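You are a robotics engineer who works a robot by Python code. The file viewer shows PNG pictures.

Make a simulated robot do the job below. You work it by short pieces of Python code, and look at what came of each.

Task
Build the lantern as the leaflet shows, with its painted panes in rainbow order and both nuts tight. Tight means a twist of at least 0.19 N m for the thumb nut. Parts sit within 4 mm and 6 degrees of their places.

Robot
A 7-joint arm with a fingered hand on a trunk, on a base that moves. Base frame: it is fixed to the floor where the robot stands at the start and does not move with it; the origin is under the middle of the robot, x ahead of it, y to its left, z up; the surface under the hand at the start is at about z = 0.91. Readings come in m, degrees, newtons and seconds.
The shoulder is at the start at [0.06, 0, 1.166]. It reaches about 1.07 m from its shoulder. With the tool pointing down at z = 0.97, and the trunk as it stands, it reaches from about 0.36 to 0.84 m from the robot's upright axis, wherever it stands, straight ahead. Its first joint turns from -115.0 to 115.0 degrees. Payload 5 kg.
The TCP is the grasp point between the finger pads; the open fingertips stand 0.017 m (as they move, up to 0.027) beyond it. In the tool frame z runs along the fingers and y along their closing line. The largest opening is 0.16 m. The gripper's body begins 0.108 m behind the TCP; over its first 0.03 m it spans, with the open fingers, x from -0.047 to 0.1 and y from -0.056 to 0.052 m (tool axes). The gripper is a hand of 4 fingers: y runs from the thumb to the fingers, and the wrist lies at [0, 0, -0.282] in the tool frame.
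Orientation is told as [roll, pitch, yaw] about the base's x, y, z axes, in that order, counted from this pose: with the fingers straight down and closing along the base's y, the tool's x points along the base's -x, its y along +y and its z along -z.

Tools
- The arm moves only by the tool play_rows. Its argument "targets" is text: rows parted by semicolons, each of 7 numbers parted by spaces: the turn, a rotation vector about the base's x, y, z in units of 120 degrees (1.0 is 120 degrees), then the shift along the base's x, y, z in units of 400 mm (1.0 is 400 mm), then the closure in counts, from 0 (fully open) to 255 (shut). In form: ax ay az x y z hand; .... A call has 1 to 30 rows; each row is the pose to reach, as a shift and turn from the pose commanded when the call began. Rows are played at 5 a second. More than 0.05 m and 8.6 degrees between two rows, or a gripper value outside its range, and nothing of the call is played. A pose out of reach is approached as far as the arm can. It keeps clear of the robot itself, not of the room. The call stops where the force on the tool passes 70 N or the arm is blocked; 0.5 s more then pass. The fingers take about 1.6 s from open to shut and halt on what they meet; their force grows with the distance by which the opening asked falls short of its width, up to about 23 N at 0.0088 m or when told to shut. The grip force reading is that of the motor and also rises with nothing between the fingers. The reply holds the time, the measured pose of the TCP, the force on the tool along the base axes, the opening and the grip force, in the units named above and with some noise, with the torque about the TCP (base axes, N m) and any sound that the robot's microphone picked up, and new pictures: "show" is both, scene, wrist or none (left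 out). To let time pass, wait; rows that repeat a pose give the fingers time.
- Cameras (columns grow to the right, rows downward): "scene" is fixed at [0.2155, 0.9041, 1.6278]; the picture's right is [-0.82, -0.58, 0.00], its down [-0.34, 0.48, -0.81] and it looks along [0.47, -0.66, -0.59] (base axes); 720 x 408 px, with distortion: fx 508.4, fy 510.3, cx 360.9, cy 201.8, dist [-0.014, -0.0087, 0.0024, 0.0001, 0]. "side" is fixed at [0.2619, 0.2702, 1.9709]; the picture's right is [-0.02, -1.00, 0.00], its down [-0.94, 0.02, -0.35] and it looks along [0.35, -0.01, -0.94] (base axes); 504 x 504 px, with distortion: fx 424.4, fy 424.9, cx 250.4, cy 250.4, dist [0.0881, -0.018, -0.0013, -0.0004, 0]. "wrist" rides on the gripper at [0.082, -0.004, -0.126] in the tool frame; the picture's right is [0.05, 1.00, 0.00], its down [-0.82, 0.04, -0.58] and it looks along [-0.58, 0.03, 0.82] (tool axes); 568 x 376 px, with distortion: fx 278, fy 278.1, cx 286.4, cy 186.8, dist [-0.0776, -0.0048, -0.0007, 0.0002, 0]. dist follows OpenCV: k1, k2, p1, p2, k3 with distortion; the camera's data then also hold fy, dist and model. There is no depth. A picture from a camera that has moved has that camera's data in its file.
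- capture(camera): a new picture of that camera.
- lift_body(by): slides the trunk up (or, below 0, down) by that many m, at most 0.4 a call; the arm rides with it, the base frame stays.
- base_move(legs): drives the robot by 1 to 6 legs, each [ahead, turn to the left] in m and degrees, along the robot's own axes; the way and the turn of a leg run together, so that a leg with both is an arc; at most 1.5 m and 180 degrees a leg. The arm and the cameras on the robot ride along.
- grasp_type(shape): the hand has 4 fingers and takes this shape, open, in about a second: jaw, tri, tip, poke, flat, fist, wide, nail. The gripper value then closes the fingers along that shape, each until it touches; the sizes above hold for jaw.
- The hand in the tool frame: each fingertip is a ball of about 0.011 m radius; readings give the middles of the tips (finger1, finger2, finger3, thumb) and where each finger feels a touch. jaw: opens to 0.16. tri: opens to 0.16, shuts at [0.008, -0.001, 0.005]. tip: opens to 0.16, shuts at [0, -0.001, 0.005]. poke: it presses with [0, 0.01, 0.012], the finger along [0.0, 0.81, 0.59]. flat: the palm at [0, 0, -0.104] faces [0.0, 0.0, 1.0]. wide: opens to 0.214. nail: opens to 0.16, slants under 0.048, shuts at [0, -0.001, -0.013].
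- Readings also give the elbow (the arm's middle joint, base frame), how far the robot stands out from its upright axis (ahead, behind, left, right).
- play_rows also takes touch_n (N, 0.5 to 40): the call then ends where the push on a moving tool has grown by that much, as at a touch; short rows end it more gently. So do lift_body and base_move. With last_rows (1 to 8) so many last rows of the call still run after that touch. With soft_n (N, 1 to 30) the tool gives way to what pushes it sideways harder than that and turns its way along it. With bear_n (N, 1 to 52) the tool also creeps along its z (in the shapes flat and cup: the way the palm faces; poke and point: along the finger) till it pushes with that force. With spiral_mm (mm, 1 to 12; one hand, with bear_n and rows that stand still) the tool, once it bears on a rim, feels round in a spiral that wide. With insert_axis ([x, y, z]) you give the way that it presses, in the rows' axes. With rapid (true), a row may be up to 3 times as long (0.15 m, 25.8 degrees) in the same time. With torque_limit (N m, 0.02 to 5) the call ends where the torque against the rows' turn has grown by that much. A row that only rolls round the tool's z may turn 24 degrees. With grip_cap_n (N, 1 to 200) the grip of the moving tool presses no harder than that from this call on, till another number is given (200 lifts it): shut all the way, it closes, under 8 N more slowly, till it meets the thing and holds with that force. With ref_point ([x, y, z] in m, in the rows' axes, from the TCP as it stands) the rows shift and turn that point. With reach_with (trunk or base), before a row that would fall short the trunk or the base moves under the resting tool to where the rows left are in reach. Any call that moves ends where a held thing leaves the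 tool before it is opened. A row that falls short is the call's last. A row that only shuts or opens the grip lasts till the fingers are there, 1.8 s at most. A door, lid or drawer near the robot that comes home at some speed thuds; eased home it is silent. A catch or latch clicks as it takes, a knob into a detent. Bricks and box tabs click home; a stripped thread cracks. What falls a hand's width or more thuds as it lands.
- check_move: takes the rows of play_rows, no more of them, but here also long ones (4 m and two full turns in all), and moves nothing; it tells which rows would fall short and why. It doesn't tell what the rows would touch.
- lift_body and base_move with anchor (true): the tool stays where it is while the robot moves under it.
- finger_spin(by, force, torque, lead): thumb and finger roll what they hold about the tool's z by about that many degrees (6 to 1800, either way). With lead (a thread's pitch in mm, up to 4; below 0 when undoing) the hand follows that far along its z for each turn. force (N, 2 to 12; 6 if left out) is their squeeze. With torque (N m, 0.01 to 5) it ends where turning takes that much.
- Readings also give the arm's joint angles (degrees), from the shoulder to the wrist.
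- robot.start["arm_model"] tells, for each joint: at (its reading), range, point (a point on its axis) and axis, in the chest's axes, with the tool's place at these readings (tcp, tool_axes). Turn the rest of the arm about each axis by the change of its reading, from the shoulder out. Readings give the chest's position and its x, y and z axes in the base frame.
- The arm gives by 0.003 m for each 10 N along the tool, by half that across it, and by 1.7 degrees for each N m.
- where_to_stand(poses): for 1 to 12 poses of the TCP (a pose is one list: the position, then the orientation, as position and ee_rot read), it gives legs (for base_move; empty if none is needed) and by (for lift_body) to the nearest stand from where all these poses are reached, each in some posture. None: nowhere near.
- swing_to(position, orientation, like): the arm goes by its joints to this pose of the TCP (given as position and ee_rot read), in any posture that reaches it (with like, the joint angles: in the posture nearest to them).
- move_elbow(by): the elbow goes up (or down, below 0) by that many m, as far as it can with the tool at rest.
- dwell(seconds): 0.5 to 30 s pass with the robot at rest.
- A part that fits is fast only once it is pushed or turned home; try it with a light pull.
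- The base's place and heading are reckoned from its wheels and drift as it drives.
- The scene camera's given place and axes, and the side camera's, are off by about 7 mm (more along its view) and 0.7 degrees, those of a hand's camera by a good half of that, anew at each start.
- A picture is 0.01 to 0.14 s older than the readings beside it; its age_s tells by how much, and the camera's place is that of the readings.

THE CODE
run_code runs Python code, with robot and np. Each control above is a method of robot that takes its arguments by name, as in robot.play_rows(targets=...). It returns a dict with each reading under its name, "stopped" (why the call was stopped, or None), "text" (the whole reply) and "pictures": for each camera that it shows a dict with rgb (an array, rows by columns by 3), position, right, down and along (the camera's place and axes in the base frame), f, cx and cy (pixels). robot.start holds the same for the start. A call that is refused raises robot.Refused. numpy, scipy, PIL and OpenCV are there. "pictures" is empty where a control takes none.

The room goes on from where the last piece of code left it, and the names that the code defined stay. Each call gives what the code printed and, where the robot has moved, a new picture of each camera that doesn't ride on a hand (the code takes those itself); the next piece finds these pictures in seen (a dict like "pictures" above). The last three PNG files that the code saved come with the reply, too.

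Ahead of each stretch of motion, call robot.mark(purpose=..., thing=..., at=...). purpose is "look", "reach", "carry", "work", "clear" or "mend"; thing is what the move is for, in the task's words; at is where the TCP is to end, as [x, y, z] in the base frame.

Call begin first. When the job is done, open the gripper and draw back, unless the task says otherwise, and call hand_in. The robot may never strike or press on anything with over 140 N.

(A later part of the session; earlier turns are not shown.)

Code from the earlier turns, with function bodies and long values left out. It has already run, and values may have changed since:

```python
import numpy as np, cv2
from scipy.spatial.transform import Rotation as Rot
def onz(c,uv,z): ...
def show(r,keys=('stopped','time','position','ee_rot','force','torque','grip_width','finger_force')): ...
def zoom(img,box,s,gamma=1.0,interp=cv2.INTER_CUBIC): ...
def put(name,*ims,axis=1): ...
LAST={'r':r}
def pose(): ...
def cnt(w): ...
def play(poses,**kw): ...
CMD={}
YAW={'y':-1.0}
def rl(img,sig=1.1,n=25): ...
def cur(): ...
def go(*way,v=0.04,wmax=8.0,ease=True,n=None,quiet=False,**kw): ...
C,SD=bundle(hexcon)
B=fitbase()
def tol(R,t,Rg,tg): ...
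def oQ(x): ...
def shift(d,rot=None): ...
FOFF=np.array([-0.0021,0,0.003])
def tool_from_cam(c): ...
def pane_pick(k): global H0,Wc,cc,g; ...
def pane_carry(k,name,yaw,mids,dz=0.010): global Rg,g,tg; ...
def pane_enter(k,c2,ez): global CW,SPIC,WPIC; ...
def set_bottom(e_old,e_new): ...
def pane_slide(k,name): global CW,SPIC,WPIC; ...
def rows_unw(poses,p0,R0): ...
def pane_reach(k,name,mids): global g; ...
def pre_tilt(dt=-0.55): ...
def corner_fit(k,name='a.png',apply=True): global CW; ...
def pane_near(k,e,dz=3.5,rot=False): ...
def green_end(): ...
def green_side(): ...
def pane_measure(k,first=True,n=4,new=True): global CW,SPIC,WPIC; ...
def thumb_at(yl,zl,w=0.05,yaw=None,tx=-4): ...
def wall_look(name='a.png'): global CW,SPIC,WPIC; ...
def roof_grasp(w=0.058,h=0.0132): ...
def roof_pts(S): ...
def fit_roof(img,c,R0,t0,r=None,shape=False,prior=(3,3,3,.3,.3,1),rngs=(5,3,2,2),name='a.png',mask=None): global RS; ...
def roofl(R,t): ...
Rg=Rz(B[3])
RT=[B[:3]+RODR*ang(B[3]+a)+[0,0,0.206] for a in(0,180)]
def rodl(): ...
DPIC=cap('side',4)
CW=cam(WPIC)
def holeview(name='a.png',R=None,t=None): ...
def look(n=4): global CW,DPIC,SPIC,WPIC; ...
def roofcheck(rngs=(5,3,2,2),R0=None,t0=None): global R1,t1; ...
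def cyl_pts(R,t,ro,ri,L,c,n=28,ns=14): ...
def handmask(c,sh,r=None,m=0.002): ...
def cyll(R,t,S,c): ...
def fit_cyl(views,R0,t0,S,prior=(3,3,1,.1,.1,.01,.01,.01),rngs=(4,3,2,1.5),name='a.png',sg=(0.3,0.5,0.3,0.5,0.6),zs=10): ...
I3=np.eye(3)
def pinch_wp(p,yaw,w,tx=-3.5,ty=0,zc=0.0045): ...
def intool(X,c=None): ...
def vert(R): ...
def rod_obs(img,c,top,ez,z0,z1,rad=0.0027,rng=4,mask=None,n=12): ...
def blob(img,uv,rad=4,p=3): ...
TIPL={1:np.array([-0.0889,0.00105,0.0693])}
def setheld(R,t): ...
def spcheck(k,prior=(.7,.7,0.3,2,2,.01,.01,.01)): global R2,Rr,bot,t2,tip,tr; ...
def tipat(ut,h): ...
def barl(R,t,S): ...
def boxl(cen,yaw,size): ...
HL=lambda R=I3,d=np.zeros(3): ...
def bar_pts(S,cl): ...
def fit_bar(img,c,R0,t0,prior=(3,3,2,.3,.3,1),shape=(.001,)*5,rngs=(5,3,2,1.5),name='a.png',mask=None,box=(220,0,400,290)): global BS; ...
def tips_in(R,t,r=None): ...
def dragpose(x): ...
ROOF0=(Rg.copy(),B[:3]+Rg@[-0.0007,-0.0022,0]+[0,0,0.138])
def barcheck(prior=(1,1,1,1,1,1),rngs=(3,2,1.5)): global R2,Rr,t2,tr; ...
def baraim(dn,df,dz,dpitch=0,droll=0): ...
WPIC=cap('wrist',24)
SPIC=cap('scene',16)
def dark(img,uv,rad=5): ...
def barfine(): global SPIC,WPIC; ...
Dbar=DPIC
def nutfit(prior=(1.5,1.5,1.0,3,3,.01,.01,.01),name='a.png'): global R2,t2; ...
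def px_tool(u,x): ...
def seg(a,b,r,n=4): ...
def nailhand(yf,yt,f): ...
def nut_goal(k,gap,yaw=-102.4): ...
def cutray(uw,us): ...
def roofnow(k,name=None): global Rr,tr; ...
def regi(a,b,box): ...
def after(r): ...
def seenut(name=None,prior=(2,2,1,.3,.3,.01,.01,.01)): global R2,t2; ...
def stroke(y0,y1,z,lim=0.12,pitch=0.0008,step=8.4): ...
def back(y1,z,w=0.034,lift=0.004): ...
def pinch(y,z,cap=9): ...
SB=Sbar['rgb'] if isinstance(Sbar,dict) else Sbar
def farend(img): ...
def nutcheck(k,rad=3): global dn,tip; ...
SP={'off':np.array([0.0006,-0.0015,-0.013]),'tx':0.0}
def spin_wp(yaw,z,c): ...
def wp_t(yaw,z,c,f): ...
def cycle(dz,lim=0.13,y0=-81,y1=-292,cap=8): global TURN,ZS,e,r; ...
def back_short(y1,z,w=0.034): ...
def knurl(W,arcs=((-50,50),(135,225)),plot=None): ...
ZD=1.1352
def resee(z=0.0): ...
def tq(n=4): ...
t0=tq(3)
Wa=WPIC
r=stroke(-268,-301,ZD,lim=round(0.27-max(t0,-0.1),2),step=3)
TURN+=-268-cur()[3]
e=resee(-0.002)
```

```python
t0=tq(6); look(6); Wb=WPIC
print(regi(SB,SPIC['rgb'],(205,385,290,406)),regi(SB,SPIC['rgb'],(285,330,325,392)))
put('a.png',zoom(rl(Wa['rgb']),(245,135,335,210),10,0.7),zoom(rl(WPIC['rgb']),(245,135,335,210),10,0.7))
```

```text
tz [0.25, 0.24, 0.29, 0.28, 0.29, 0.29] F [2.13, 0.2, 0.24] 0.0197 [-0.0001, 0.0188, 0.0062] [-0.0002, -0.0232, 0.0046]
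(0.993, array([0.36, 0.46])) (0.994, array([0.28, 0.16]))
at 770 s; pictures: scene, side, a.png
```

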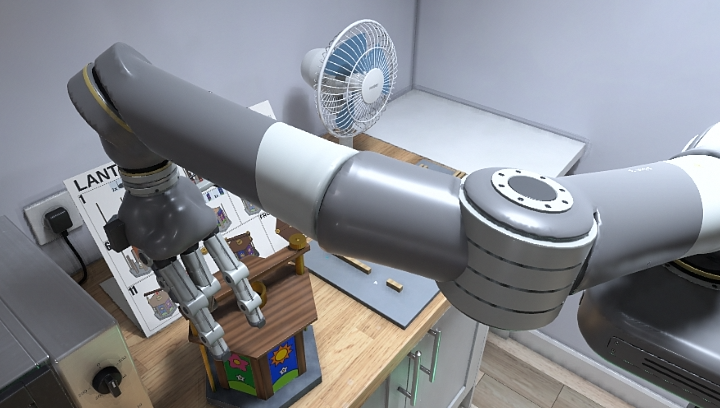

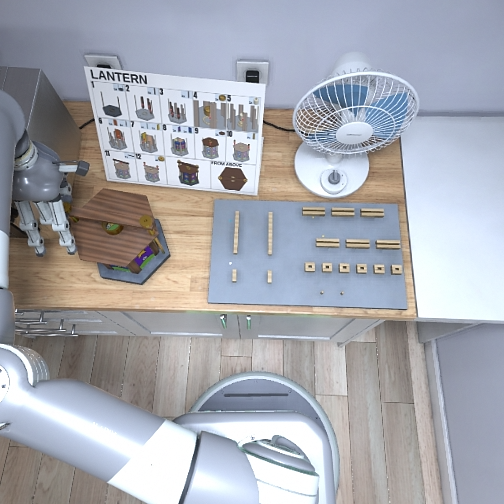

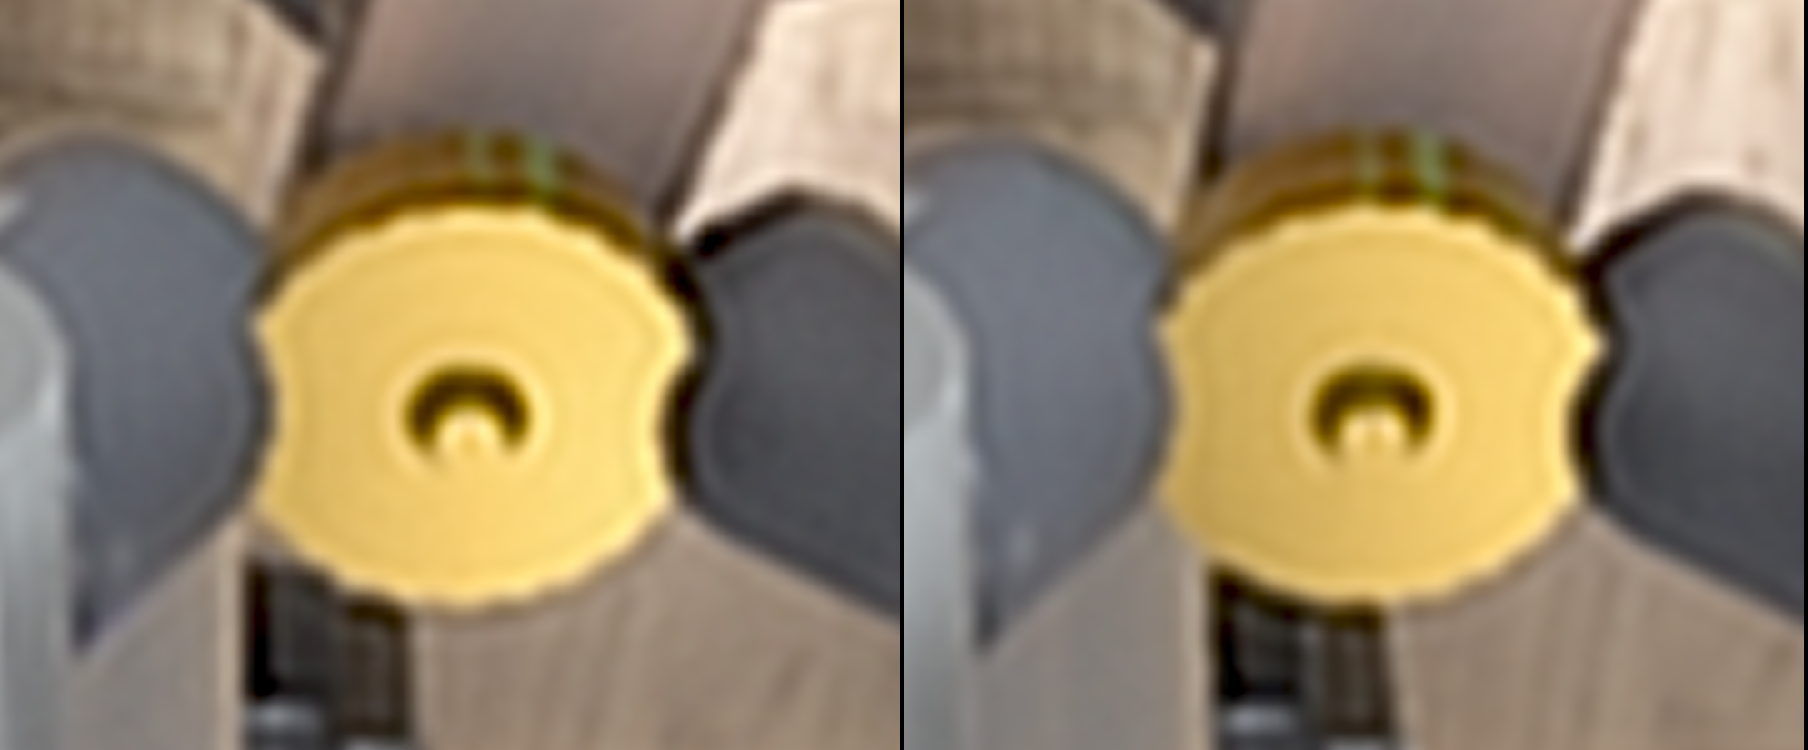

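```python
y0=cur()[3]
def nip(y1,lim,step=1.5):
    """turn about the present pose's nut axis, without sideways jumps"""
    global TURN
    y0=cur()[3]; p0,R0=CMD['p'].copy(),CMD['R'].copy(); ax=p0+R0@np.array([e[0],e[1],0])*1e-3; n=int(np.ceil(abs(y1-y0)/step))
    rows=[]
    for a in np.linspace(0,y1-y0,n+1)[1:]:
        Q=Rot.from_euler('z',a,degrees=True).as_matrix(); rows.append((ax+Q@(p0-ax),Q@R0,255))
    r=play(rows,torque_limit=lim); YAW['y']=(y0+y1)/2; YAW['y']=cur()[3]; show(r); print(r.get('touch'),r.get('sound'),'turned',round(y0-cur()[3],1)); return r
r=nip(-300,0.06); t0=tq(3); look(5)
put('a.png',zoom(rl(Wb['rgb']),(245,135,335,210),10,0.7),zoom(rl(WPIC['rgb']),(245,135,335,210),10,0.7))
```

```text
{'stopped': 'stopped in row 14: the torque grew by the amount asked; the commanded pose is now the measured one', 'time': 774.0, 'position': [0.6748, 0.6612, 1.1402], 'ee_rot': [3.1, -0.7, 69.3], 'force': [-0.5, -0.3, -0.2], 'torque': [-0.03, -0.01, -0.01], 'grip_width': 0.0081, 'finger_force': 22.5}
None None turned 18.8
tz [0.01, 0.01, -0.04] F [0.57, 0.84, 2.26] 0.0 [-0.0002, 0.0046, 0.005] [-0.0007, -0.011, 0.0042]
at 776 s; pictures: scene, side, a.png
```

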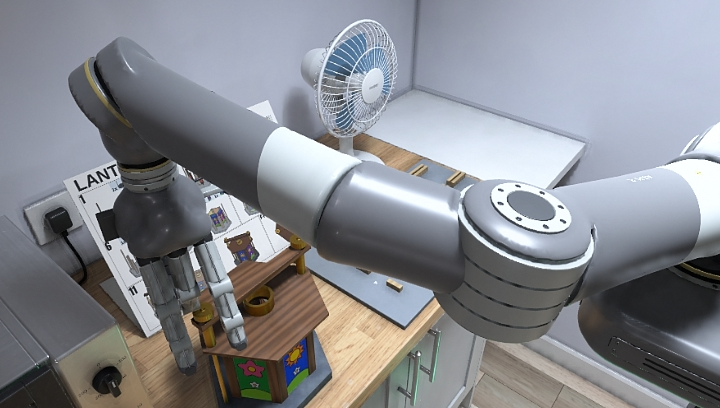

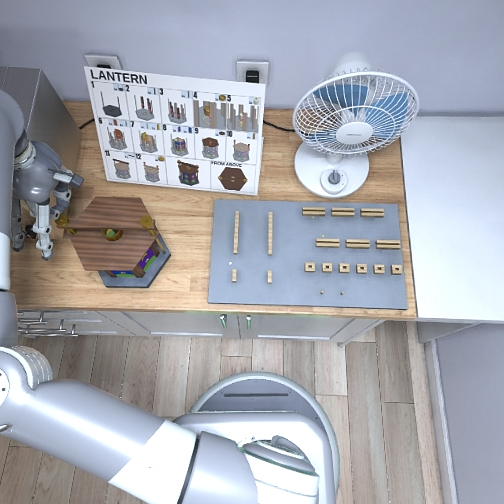

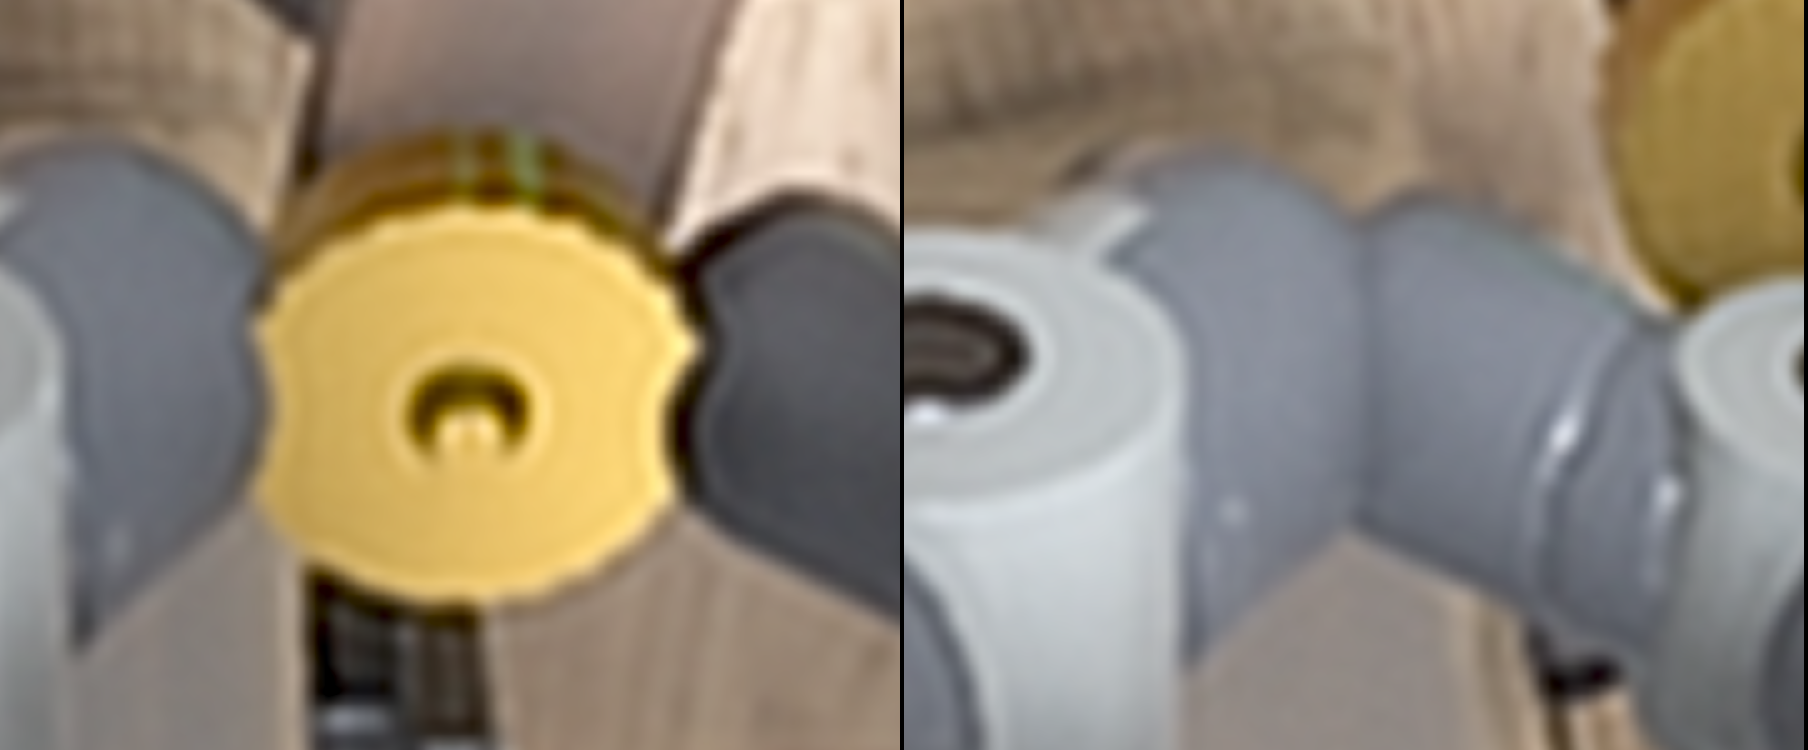

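```python
look(10); print(LAST['r']['text'])
put('a.png',zoom(rl(WPIC['rgb']),(0,0,568,376),3,0.7))
put('b.png',zoom(rl(SB),(165,215,345,408),5,0.7),zoom(rl(SPIC['rgb']),(165,215,345,408),5,0.7))
DB=Dbar['rgb'] if isinstance(Dbar,dict) else Dbar
put('c.png',zoom(rl(DB),(40,170,190,300),6,0.7),zoom(rl(DPIC['rgb']),(40,170,190,300),6,0.7))
```

```text
time: 775.7
position: [0.6749, 0.6642, 1.1396]
ee_rot: [3.1, -0.7, 69.4]
force: [0.0, 1.6, 1.2]
mean force: [0.57, 0.84, 2.26]
torque: [0.0, 0.01, -0.04]
grip_width: 0.0
finger_force: 22.7
shape: tip
fingertips: [[0.0296, 0.1056, -0.0012], [-0.0002, 0.0046, 0.005], [-0.0302, 0.1077, -0.0023], [-0.0007, -0.011, 0.0042]]
joint angles: [-73.3, 81.7, -95.2, 69.1, 42.1, 125.0, 159.4]
elbow: [0.3018, 0.601, 1.3673]
trunk travel left (down, up): [-0.915, 0.075]
robot x, y, heading: [0.087, 0.25, -1.3]
stands out: [0.661, 0.302, 0.505, 0.345]
chest position: [0.0858, 0.2495, 1.3048]
chest axes: [[0.9998, -0.0185, 0.0], [0.0185, 0.9998, -0.0003], [0.0, 0.0003, 1.0]]
at 776 s; pictures: a.png, b.png, c.png
```

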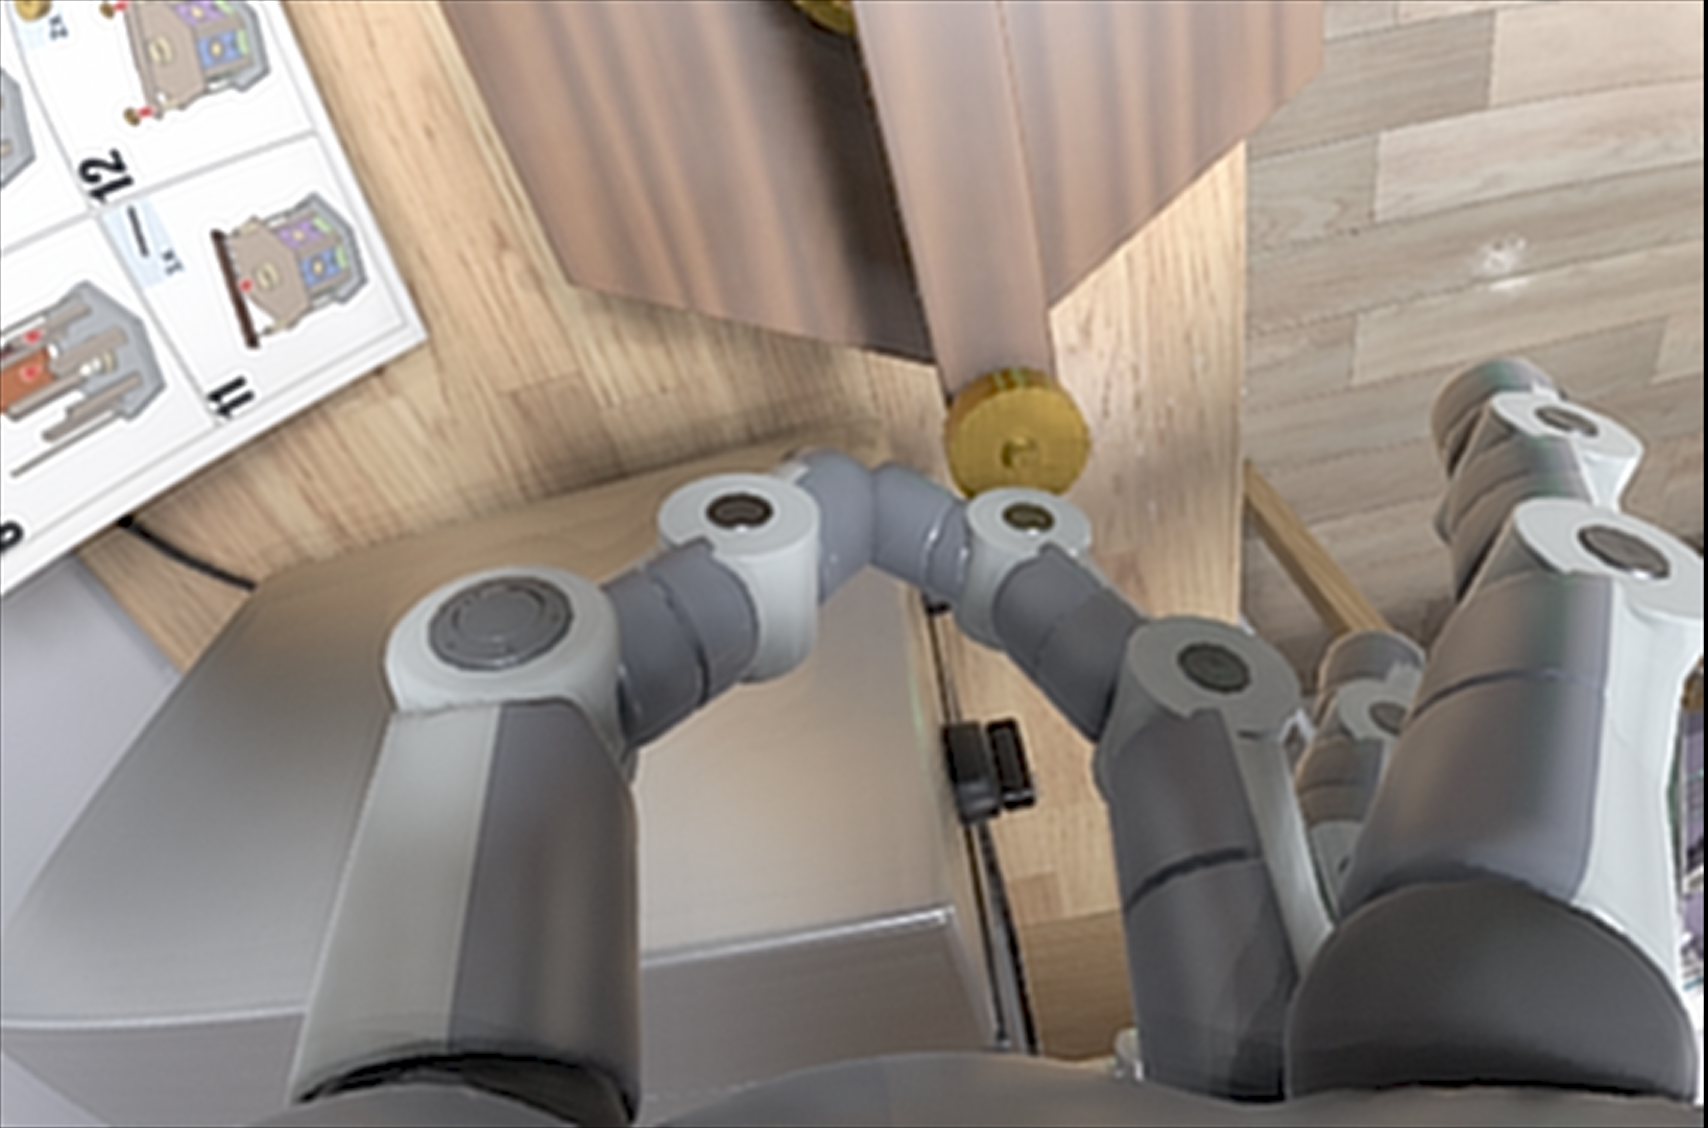

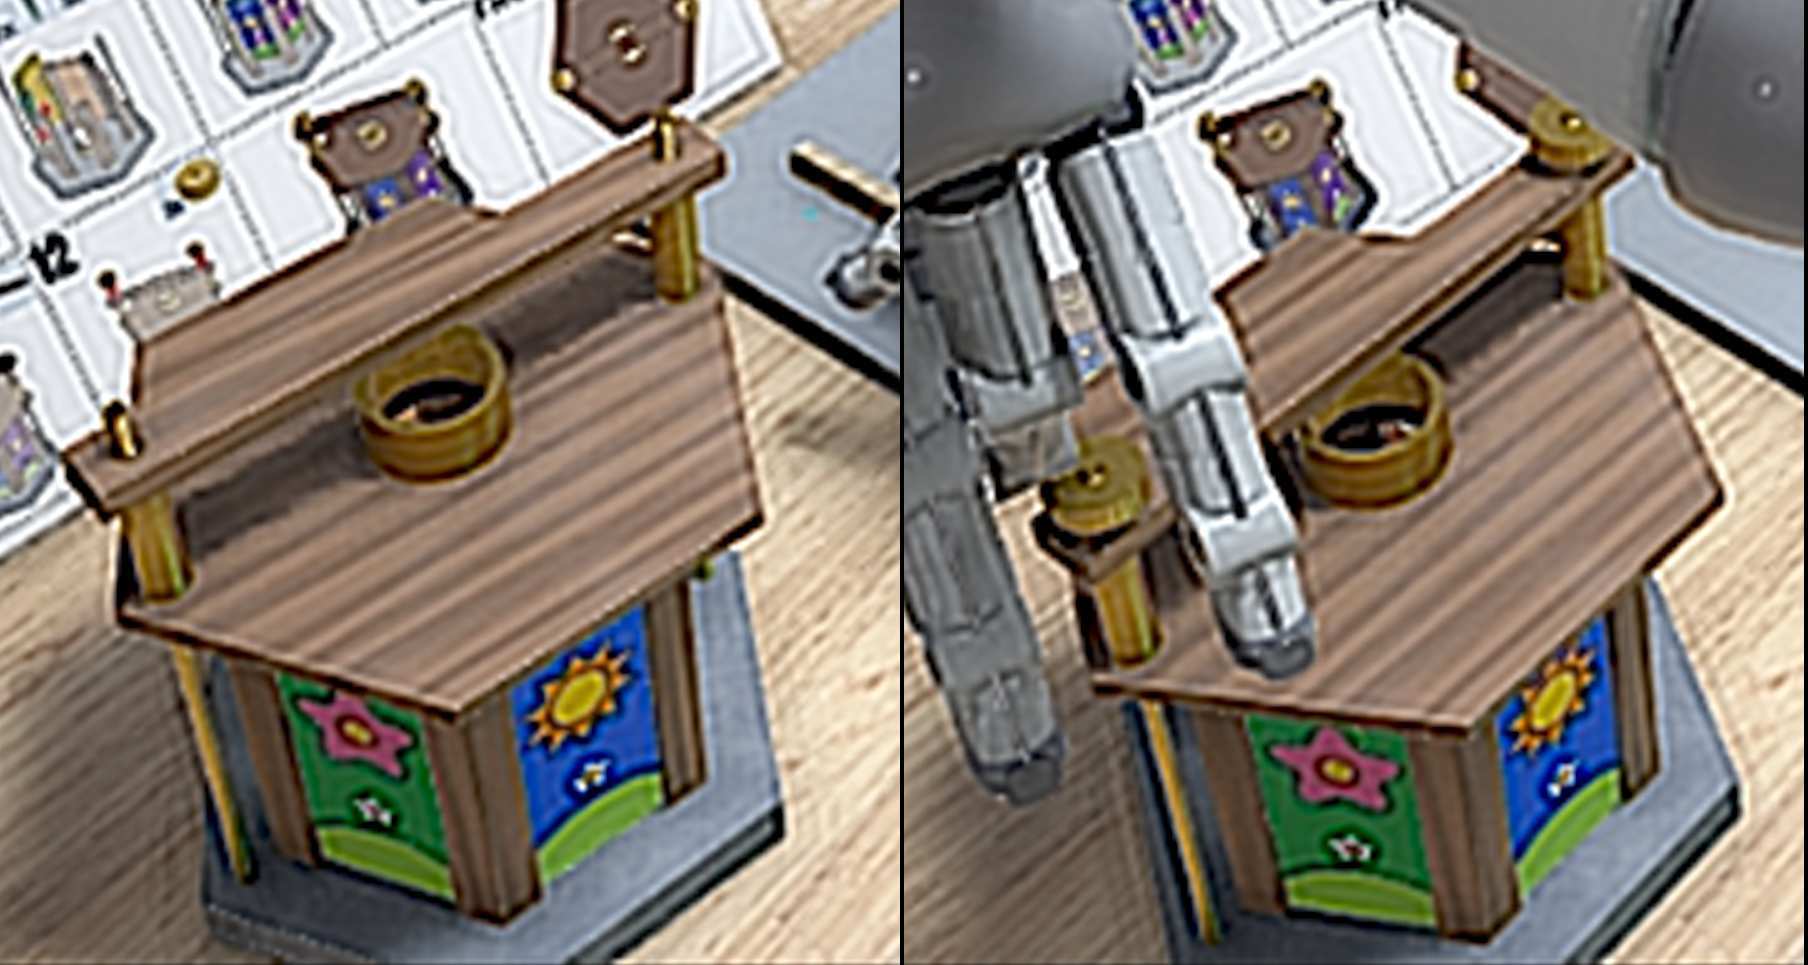

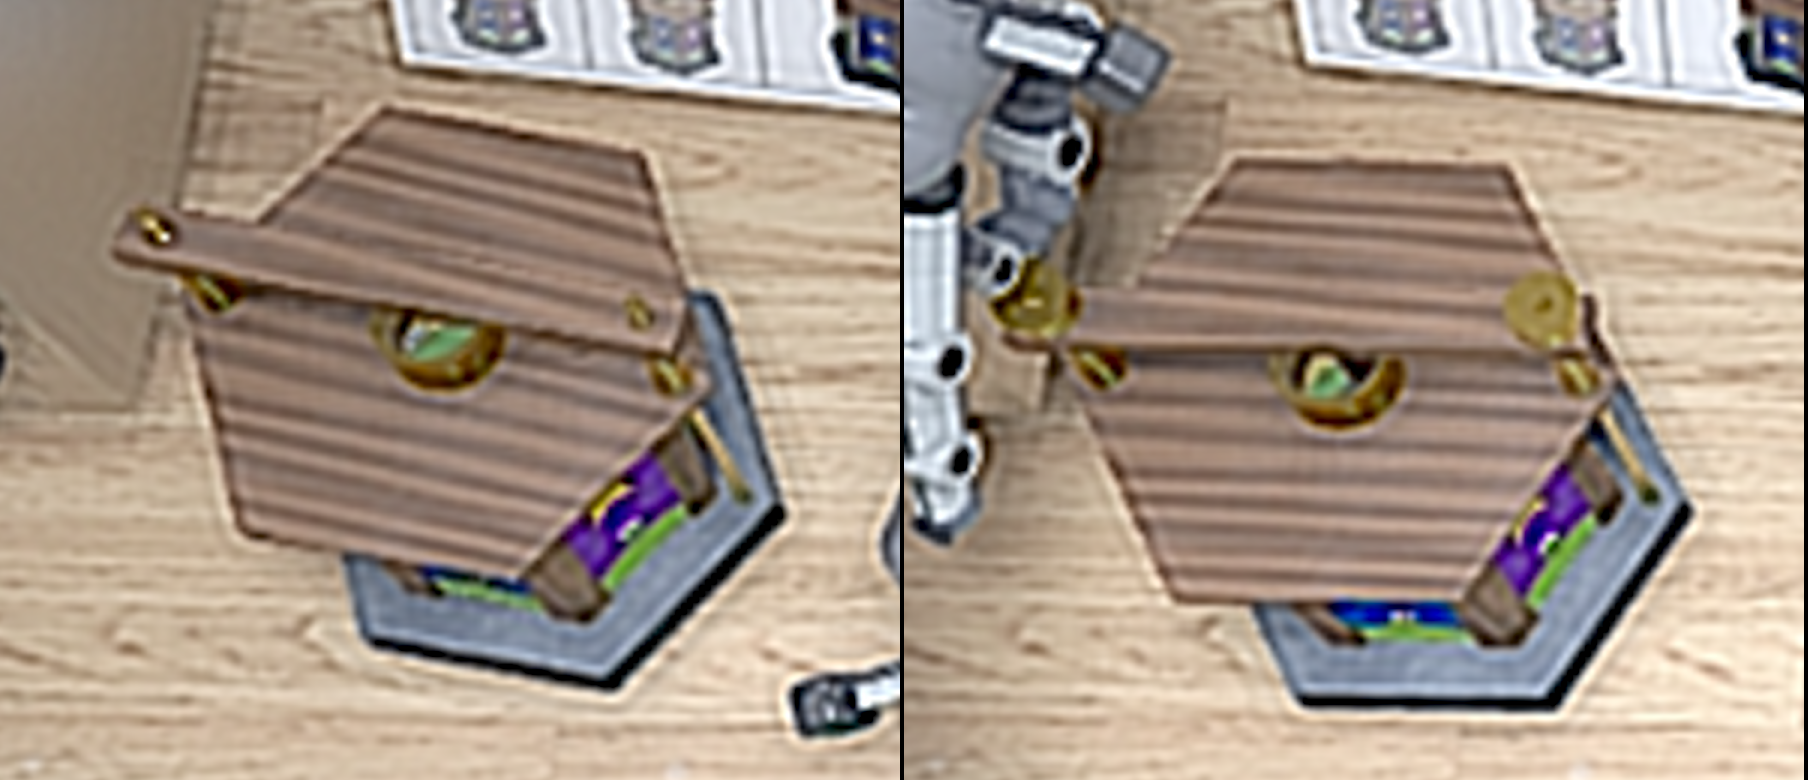

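```python
Bold=B.copy(); Rgold=Rg.copy(); ROOF0old=ROOF0; RTold=[x.copy() for x in RT]
def repose(dyaw,dxy=(0,0),piv=None):
    global B,Rg,ROOF0,RT
    piv=np.r_[RTold[0][:2],0] if piv is None else piv; Q=Rot.from_euler('z',dyaw,degrees=True).as_matrix(); T=lambda X:Q@(X-piv)+piv+np.r_[dxy,0]
    B=np.r_[T(Bold[:3]),Bold[3]+dyaw]; Rg=Q@Rgold; ROOF0=(Q@ROOF0old[0],T(ROOF0old[1])); RT=[T(x) for x in RTold]
print(Bold,ROOF0old[1])
# nut tops in the side and scene pictures
for k,(us,ud) in enumerate((((165+(1571-904)/5-.5,215+128/5-.5),(40+(1543-904)/6-.5,170+305/6-.5)),((165+(1095-904)/5-.5,215+479/5-.5),(40+(1036-904)/6-.5,170+298/6-.5)))):
    print(k,onz(C['S'],np.array(us),1.135).round(4),onz(C['D'],np.array(ud),1.135).round(4),RTold[k])
repose(9.3,(0.0,0.0)); 
m3=handmask(CW,WPIC['rgb'].shape,m=0.004).astype(np.uint8); cv2.fillConvexPoly(m3,np.int32([[282,0],[338,0],[366,170],[312,170]]),1)
Rr,tr=fit_roof(WPIC['rgb'],CW,*ROOF0,prior=(6,6,2,.4,.4,3),name='b.png',mask=m3>0); print('roof',tol(Rr,tr,Rg,B[:3]).round(2))
print([ (Rr@TIPL[k]+tr).round(4) for k in(0,1)], intool(Rr@TIPL[1]+tr).round(1))
```

```text
[   0.6589    0.569     0.9289 -102.4164    0.0709] [0.6569 0.5702 1.0669]
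0 [0.6359 0.4852 1.135 ] [0.639  0.4803 1.135 ] [0.6398 0.4824 1.1349]
1 [0.6435 0.6602 1.135 ] [0.6456 0.6563 1.135 ] [0.678  0.6556 1.1349]
roof fit [-1.13 -0.3  -0.   -0.51 -0.21  0.87 -0.    0.    0.    0.    0.  ] sd [0.14 0.2  0.28 0.26 0.29 0.12] n 38 med 0.10
roof [ -1.83  -2.5  138.    -0.51  -0.21   0.87]
[array([0.64  , 0.4835, 1.1367]), array([0.6473, 0.662 , 1.1358])] [13.5 24.2  2.4]
at 776 s; pictures: b.png
```

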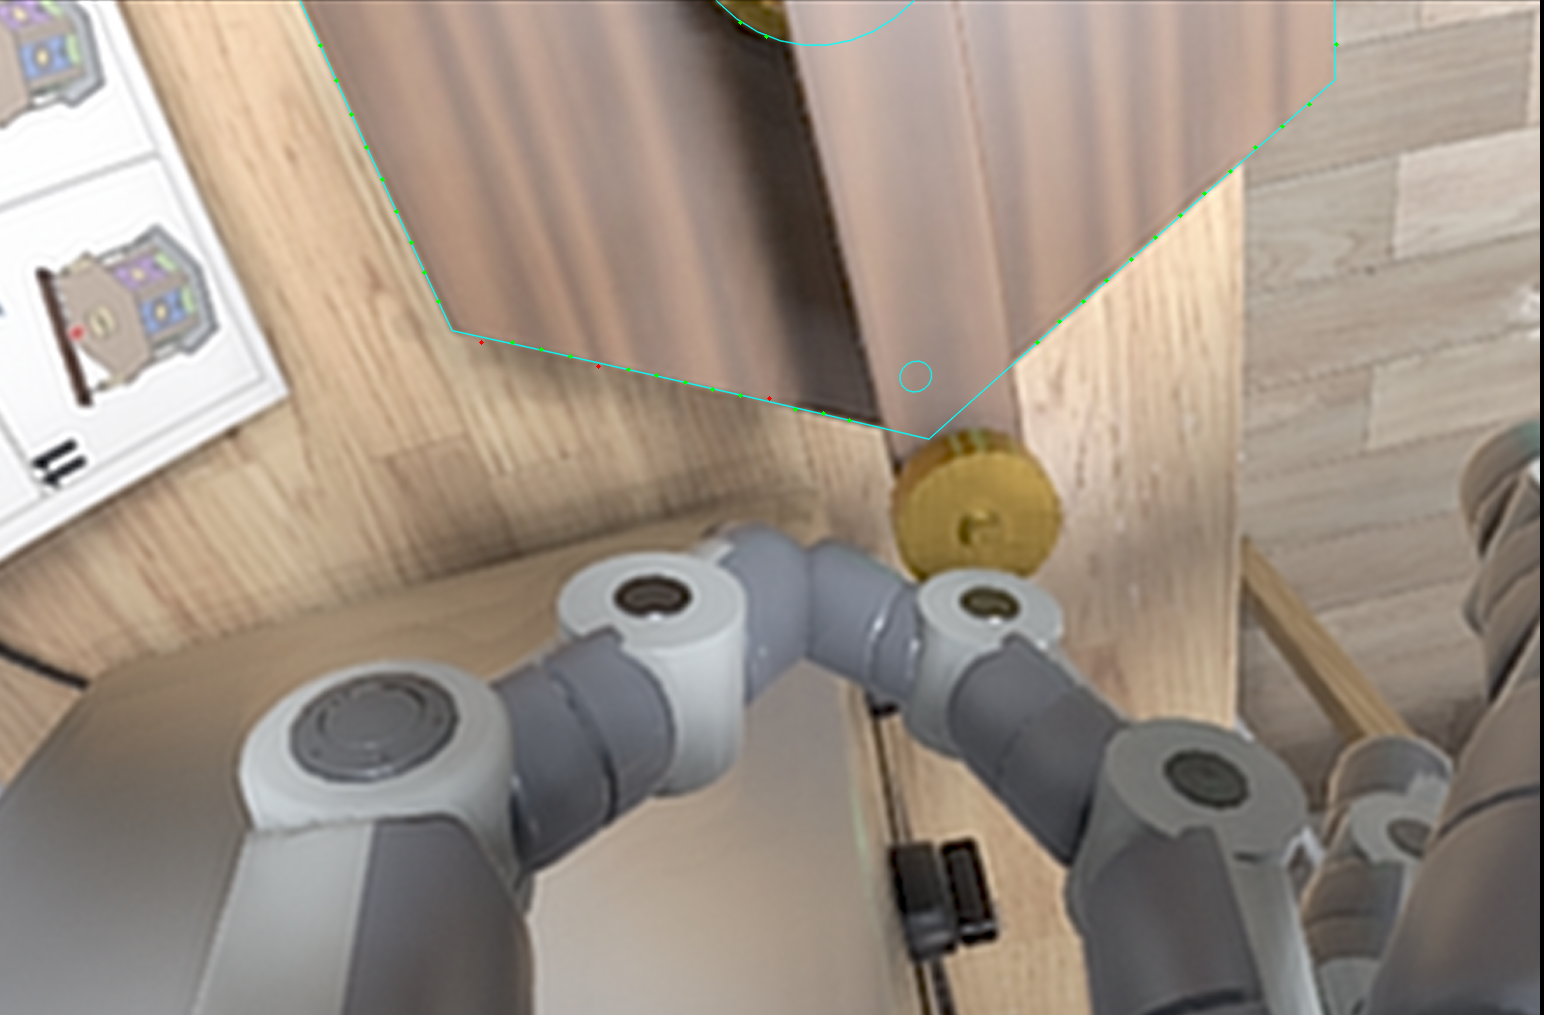

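```python
repose(10.2,(0.0,0.0)); 
e=resee(0.0035) if False else None
p,Rt=tool_from_cam(CW); setheld(I3,Rr@TIPL[1]+tr-[0,0,0.002]); e=seenut('b.png')
CMD['p'],CMD['R']=pose(); YAW['y']=-290; s0=cur(); print(s0)
AX=CMD['p']+CMD['R']@e*1e-3; print(AX)
SP['off']=np.array([0.0,-0.0018,0.004]); c36=cnt(0.036)
robot.mark(purpose='mend',thing='second thumb nut',at=[float(AX[0]),float(AX[1]),1.135])
w1=shift(np.r_[(Rt@[-0.001,-0.0015,0])[:2],0.020])
r=go(w1,v=0.012,touch_n=5); print(r.get('touch'))
r=play([(CMD['p'],CMD['R'],c36)],grip_cap_n=200); print(r['grip_width'])
w2=spin_wp(-268,1.157,c36); w3=spin_wp(-266,1.141,c36)
r=go(w2,w3,v=0.015); look(6); e=resee(0.004); print(r['fingertips'])
put('a.png',zoom(rl(WPIC['rgb']),(190,90,390,240),8,0.7))
```

```text
cyl fit [-1.28 -0.07 -0.48 -0.01 -0.02 -0.    0.    0.  ] sd [0.1  0.3  0.53 0.28 0.29 0.01 0.01 0.01] n [28] med [0.15] t [0.646  0.6619 1.1334]
nut in tool [14.  25.2  4.9]
[   0.6749    0.6642    1.1396 -290.5621   -3.0998   -0.701   255.    ]
[0.6462 0.6601 1.1359]
{'stopped': None, 'time': 777.7, 'position': [0.6777, 0.663, 1.1596], 'ee_rot': [2.9, -0.6, 69.4], 'force': [0.4, -0.8, 0.2], 'torque': [-0.03, -0.03, -0.03], 'grip_width': 0.0, 'finger_force': 22.7}
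None
0.0358
{'stopped': None, 'time': 780.5, 'position': [0.6448, 0.6588, 1.1414], 'ee_rot': [2.7, 0.2, 94.2], 'force': [-0.5, 0.8, 0.1], 'torque': [-0.01, 0.02, 0.0], 'grip_width': 0.0363, 'finger_force': 0.1}
cyl fit [-0.38  1.28  1.01  0.19  0.03  0.   -0.    0.  ] sd [0.07 0.26 0.41 0.27 0.28 0.01 0.01 0.01] n [40] med [0.2] t [0.6457 0.6629 1.1341]
nut in tool [-0.8 -1.7  3. ]
[[0.0297, 0.1252, -0.0149], [0.0, 0.0274, 0.0066], [-0.0301, 0.1259, -0.0151], [0.0009, -0.0305, 0.0043]]
at 780 s; pictures: scene, side, b.png, a.png
```

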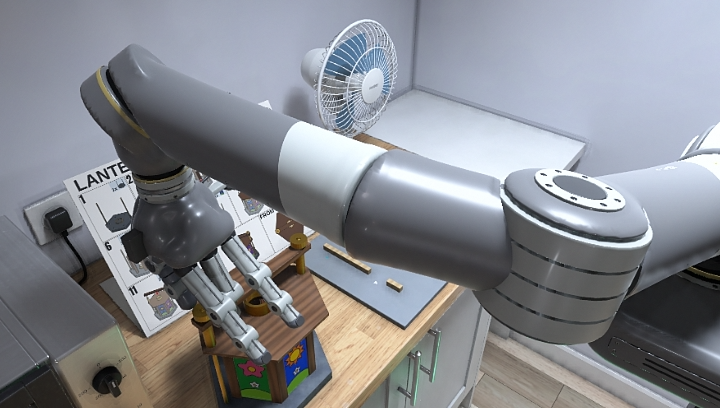

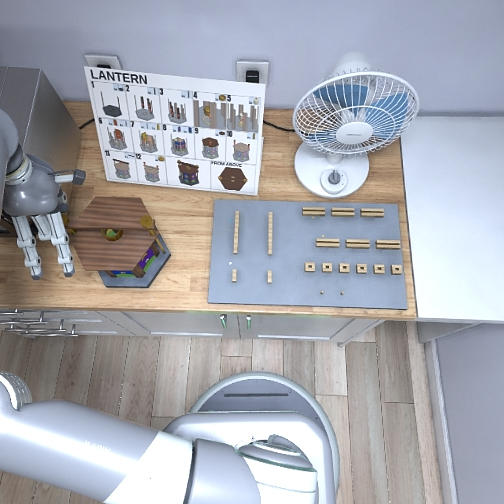

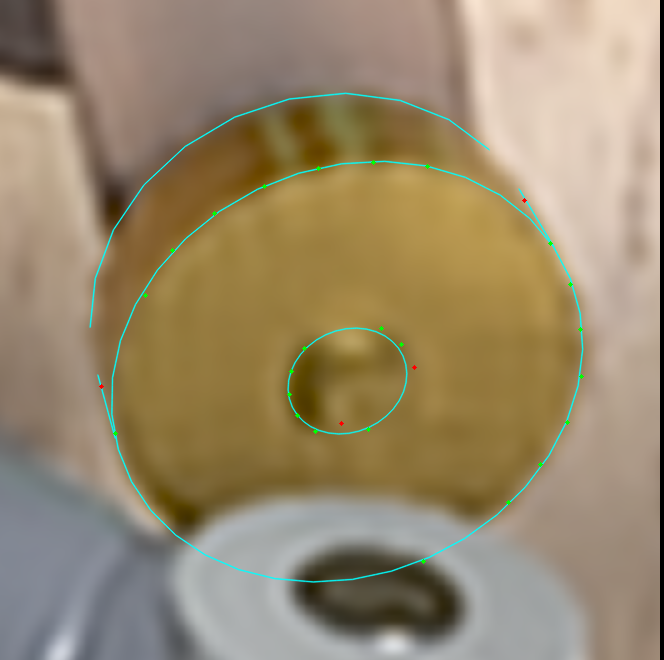

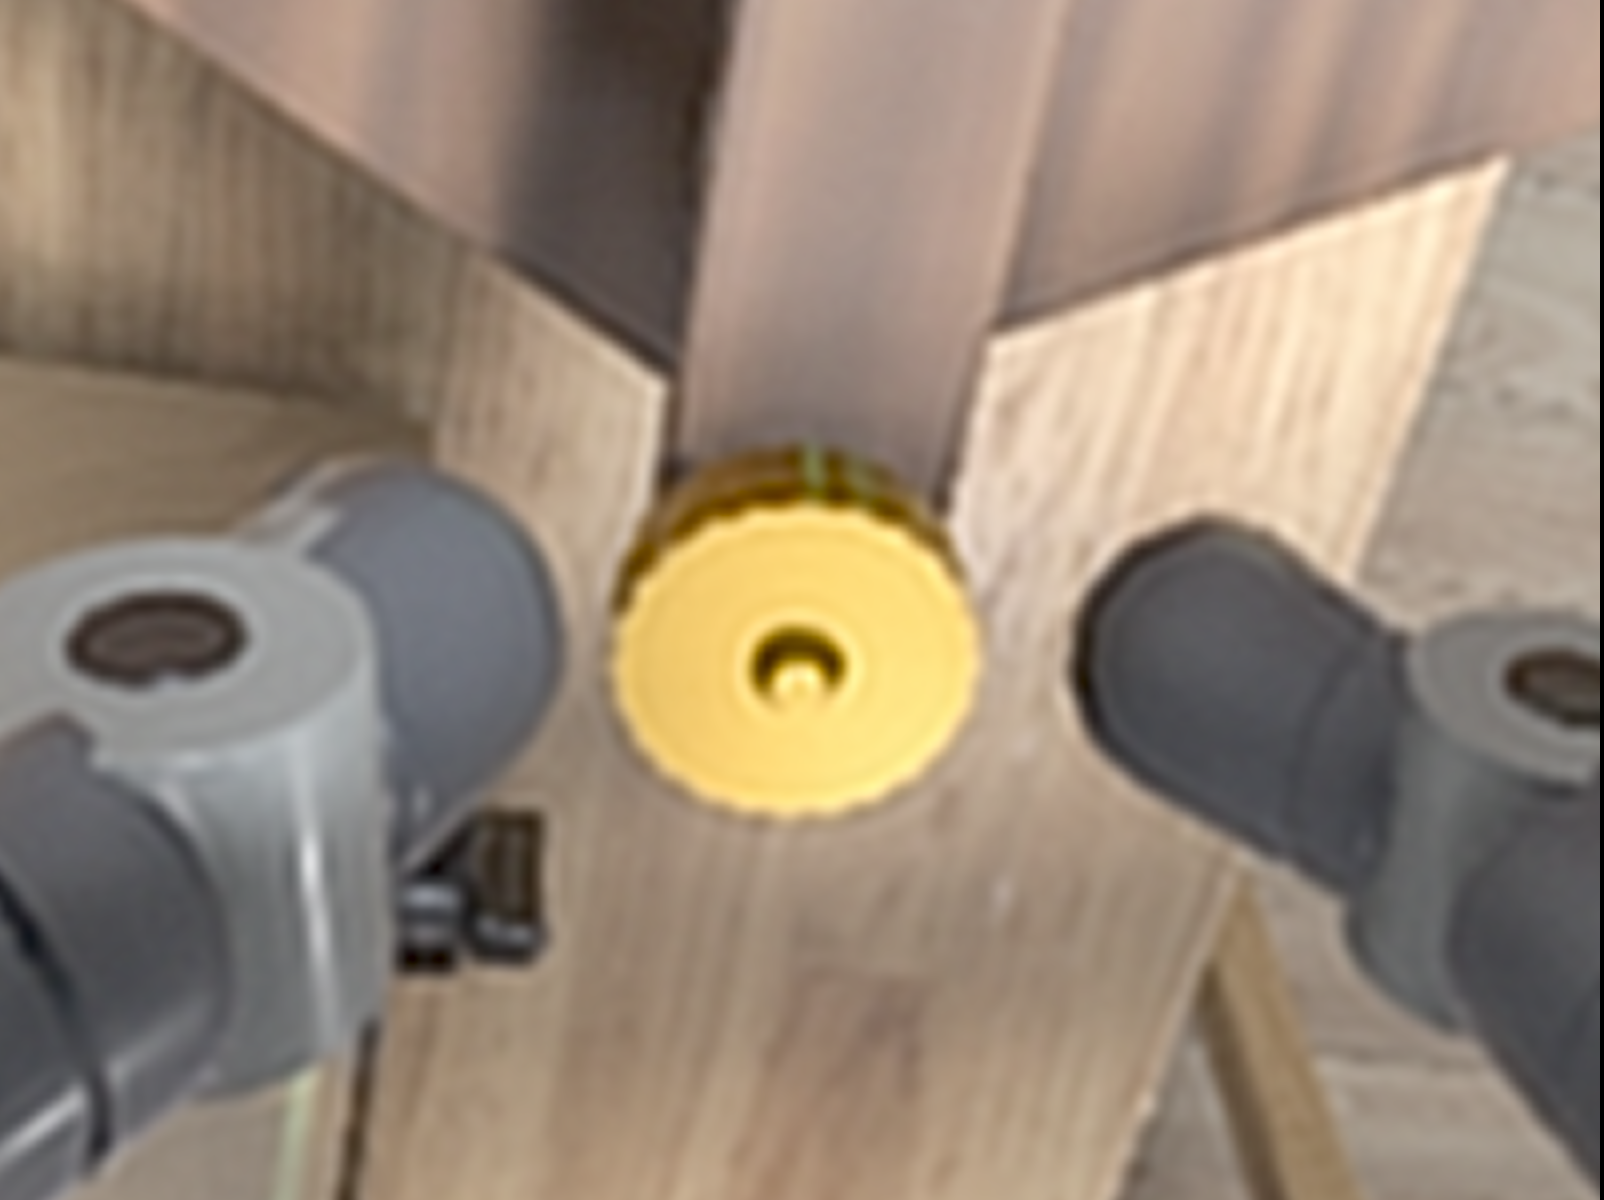

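```python
g=shift(np.r_[(CMD['R']@np.array([-0.5,0,0])*1e-3)[:2],-0.0044]); r=go(g,n=3); look(6); e=resee(-0.001)
if abs(e[0])<0.9 and abs(e[1]+1.8)<1.3 and -2.4<e[2]<0:
    r=play([(CMD['p'],CMD['R'],255)]*3,grip_cap_n=200); show(r); print(r['fingertips'],r.get('touch')); t0=tq(3); look(5); Wa=WPIC; e=resee(-0.001)
put('a.png',zoom(rl(WPIC['rgb']),(190,90,390,240),8,0.7))
```

```text
{'stopped': None, 'time': 781.3, 'position': [0.6464, 0.66, 1.1344], 'ee_rot': [2.8, 0.2, 94.0], 'force': [0.4, 0.0, 0.7], 'torque': [-0.01, 0.02, 0.01], 'grip_width': 0.0363, 'finger_force': 0.1}
cyl fit [-1.18  0.55  1.88  0.28  0.09  0.   -0.    0.  ] sd [0.07 0.25 0.39 0.27 0.28 0.01 0.01 0.01] n [41] med [0.2] t [0.6463 0.662  1.1343]
nut in tool [-0.1 -0.8 -2.8]
at 781 s; pictures: scene, side, a.png
```

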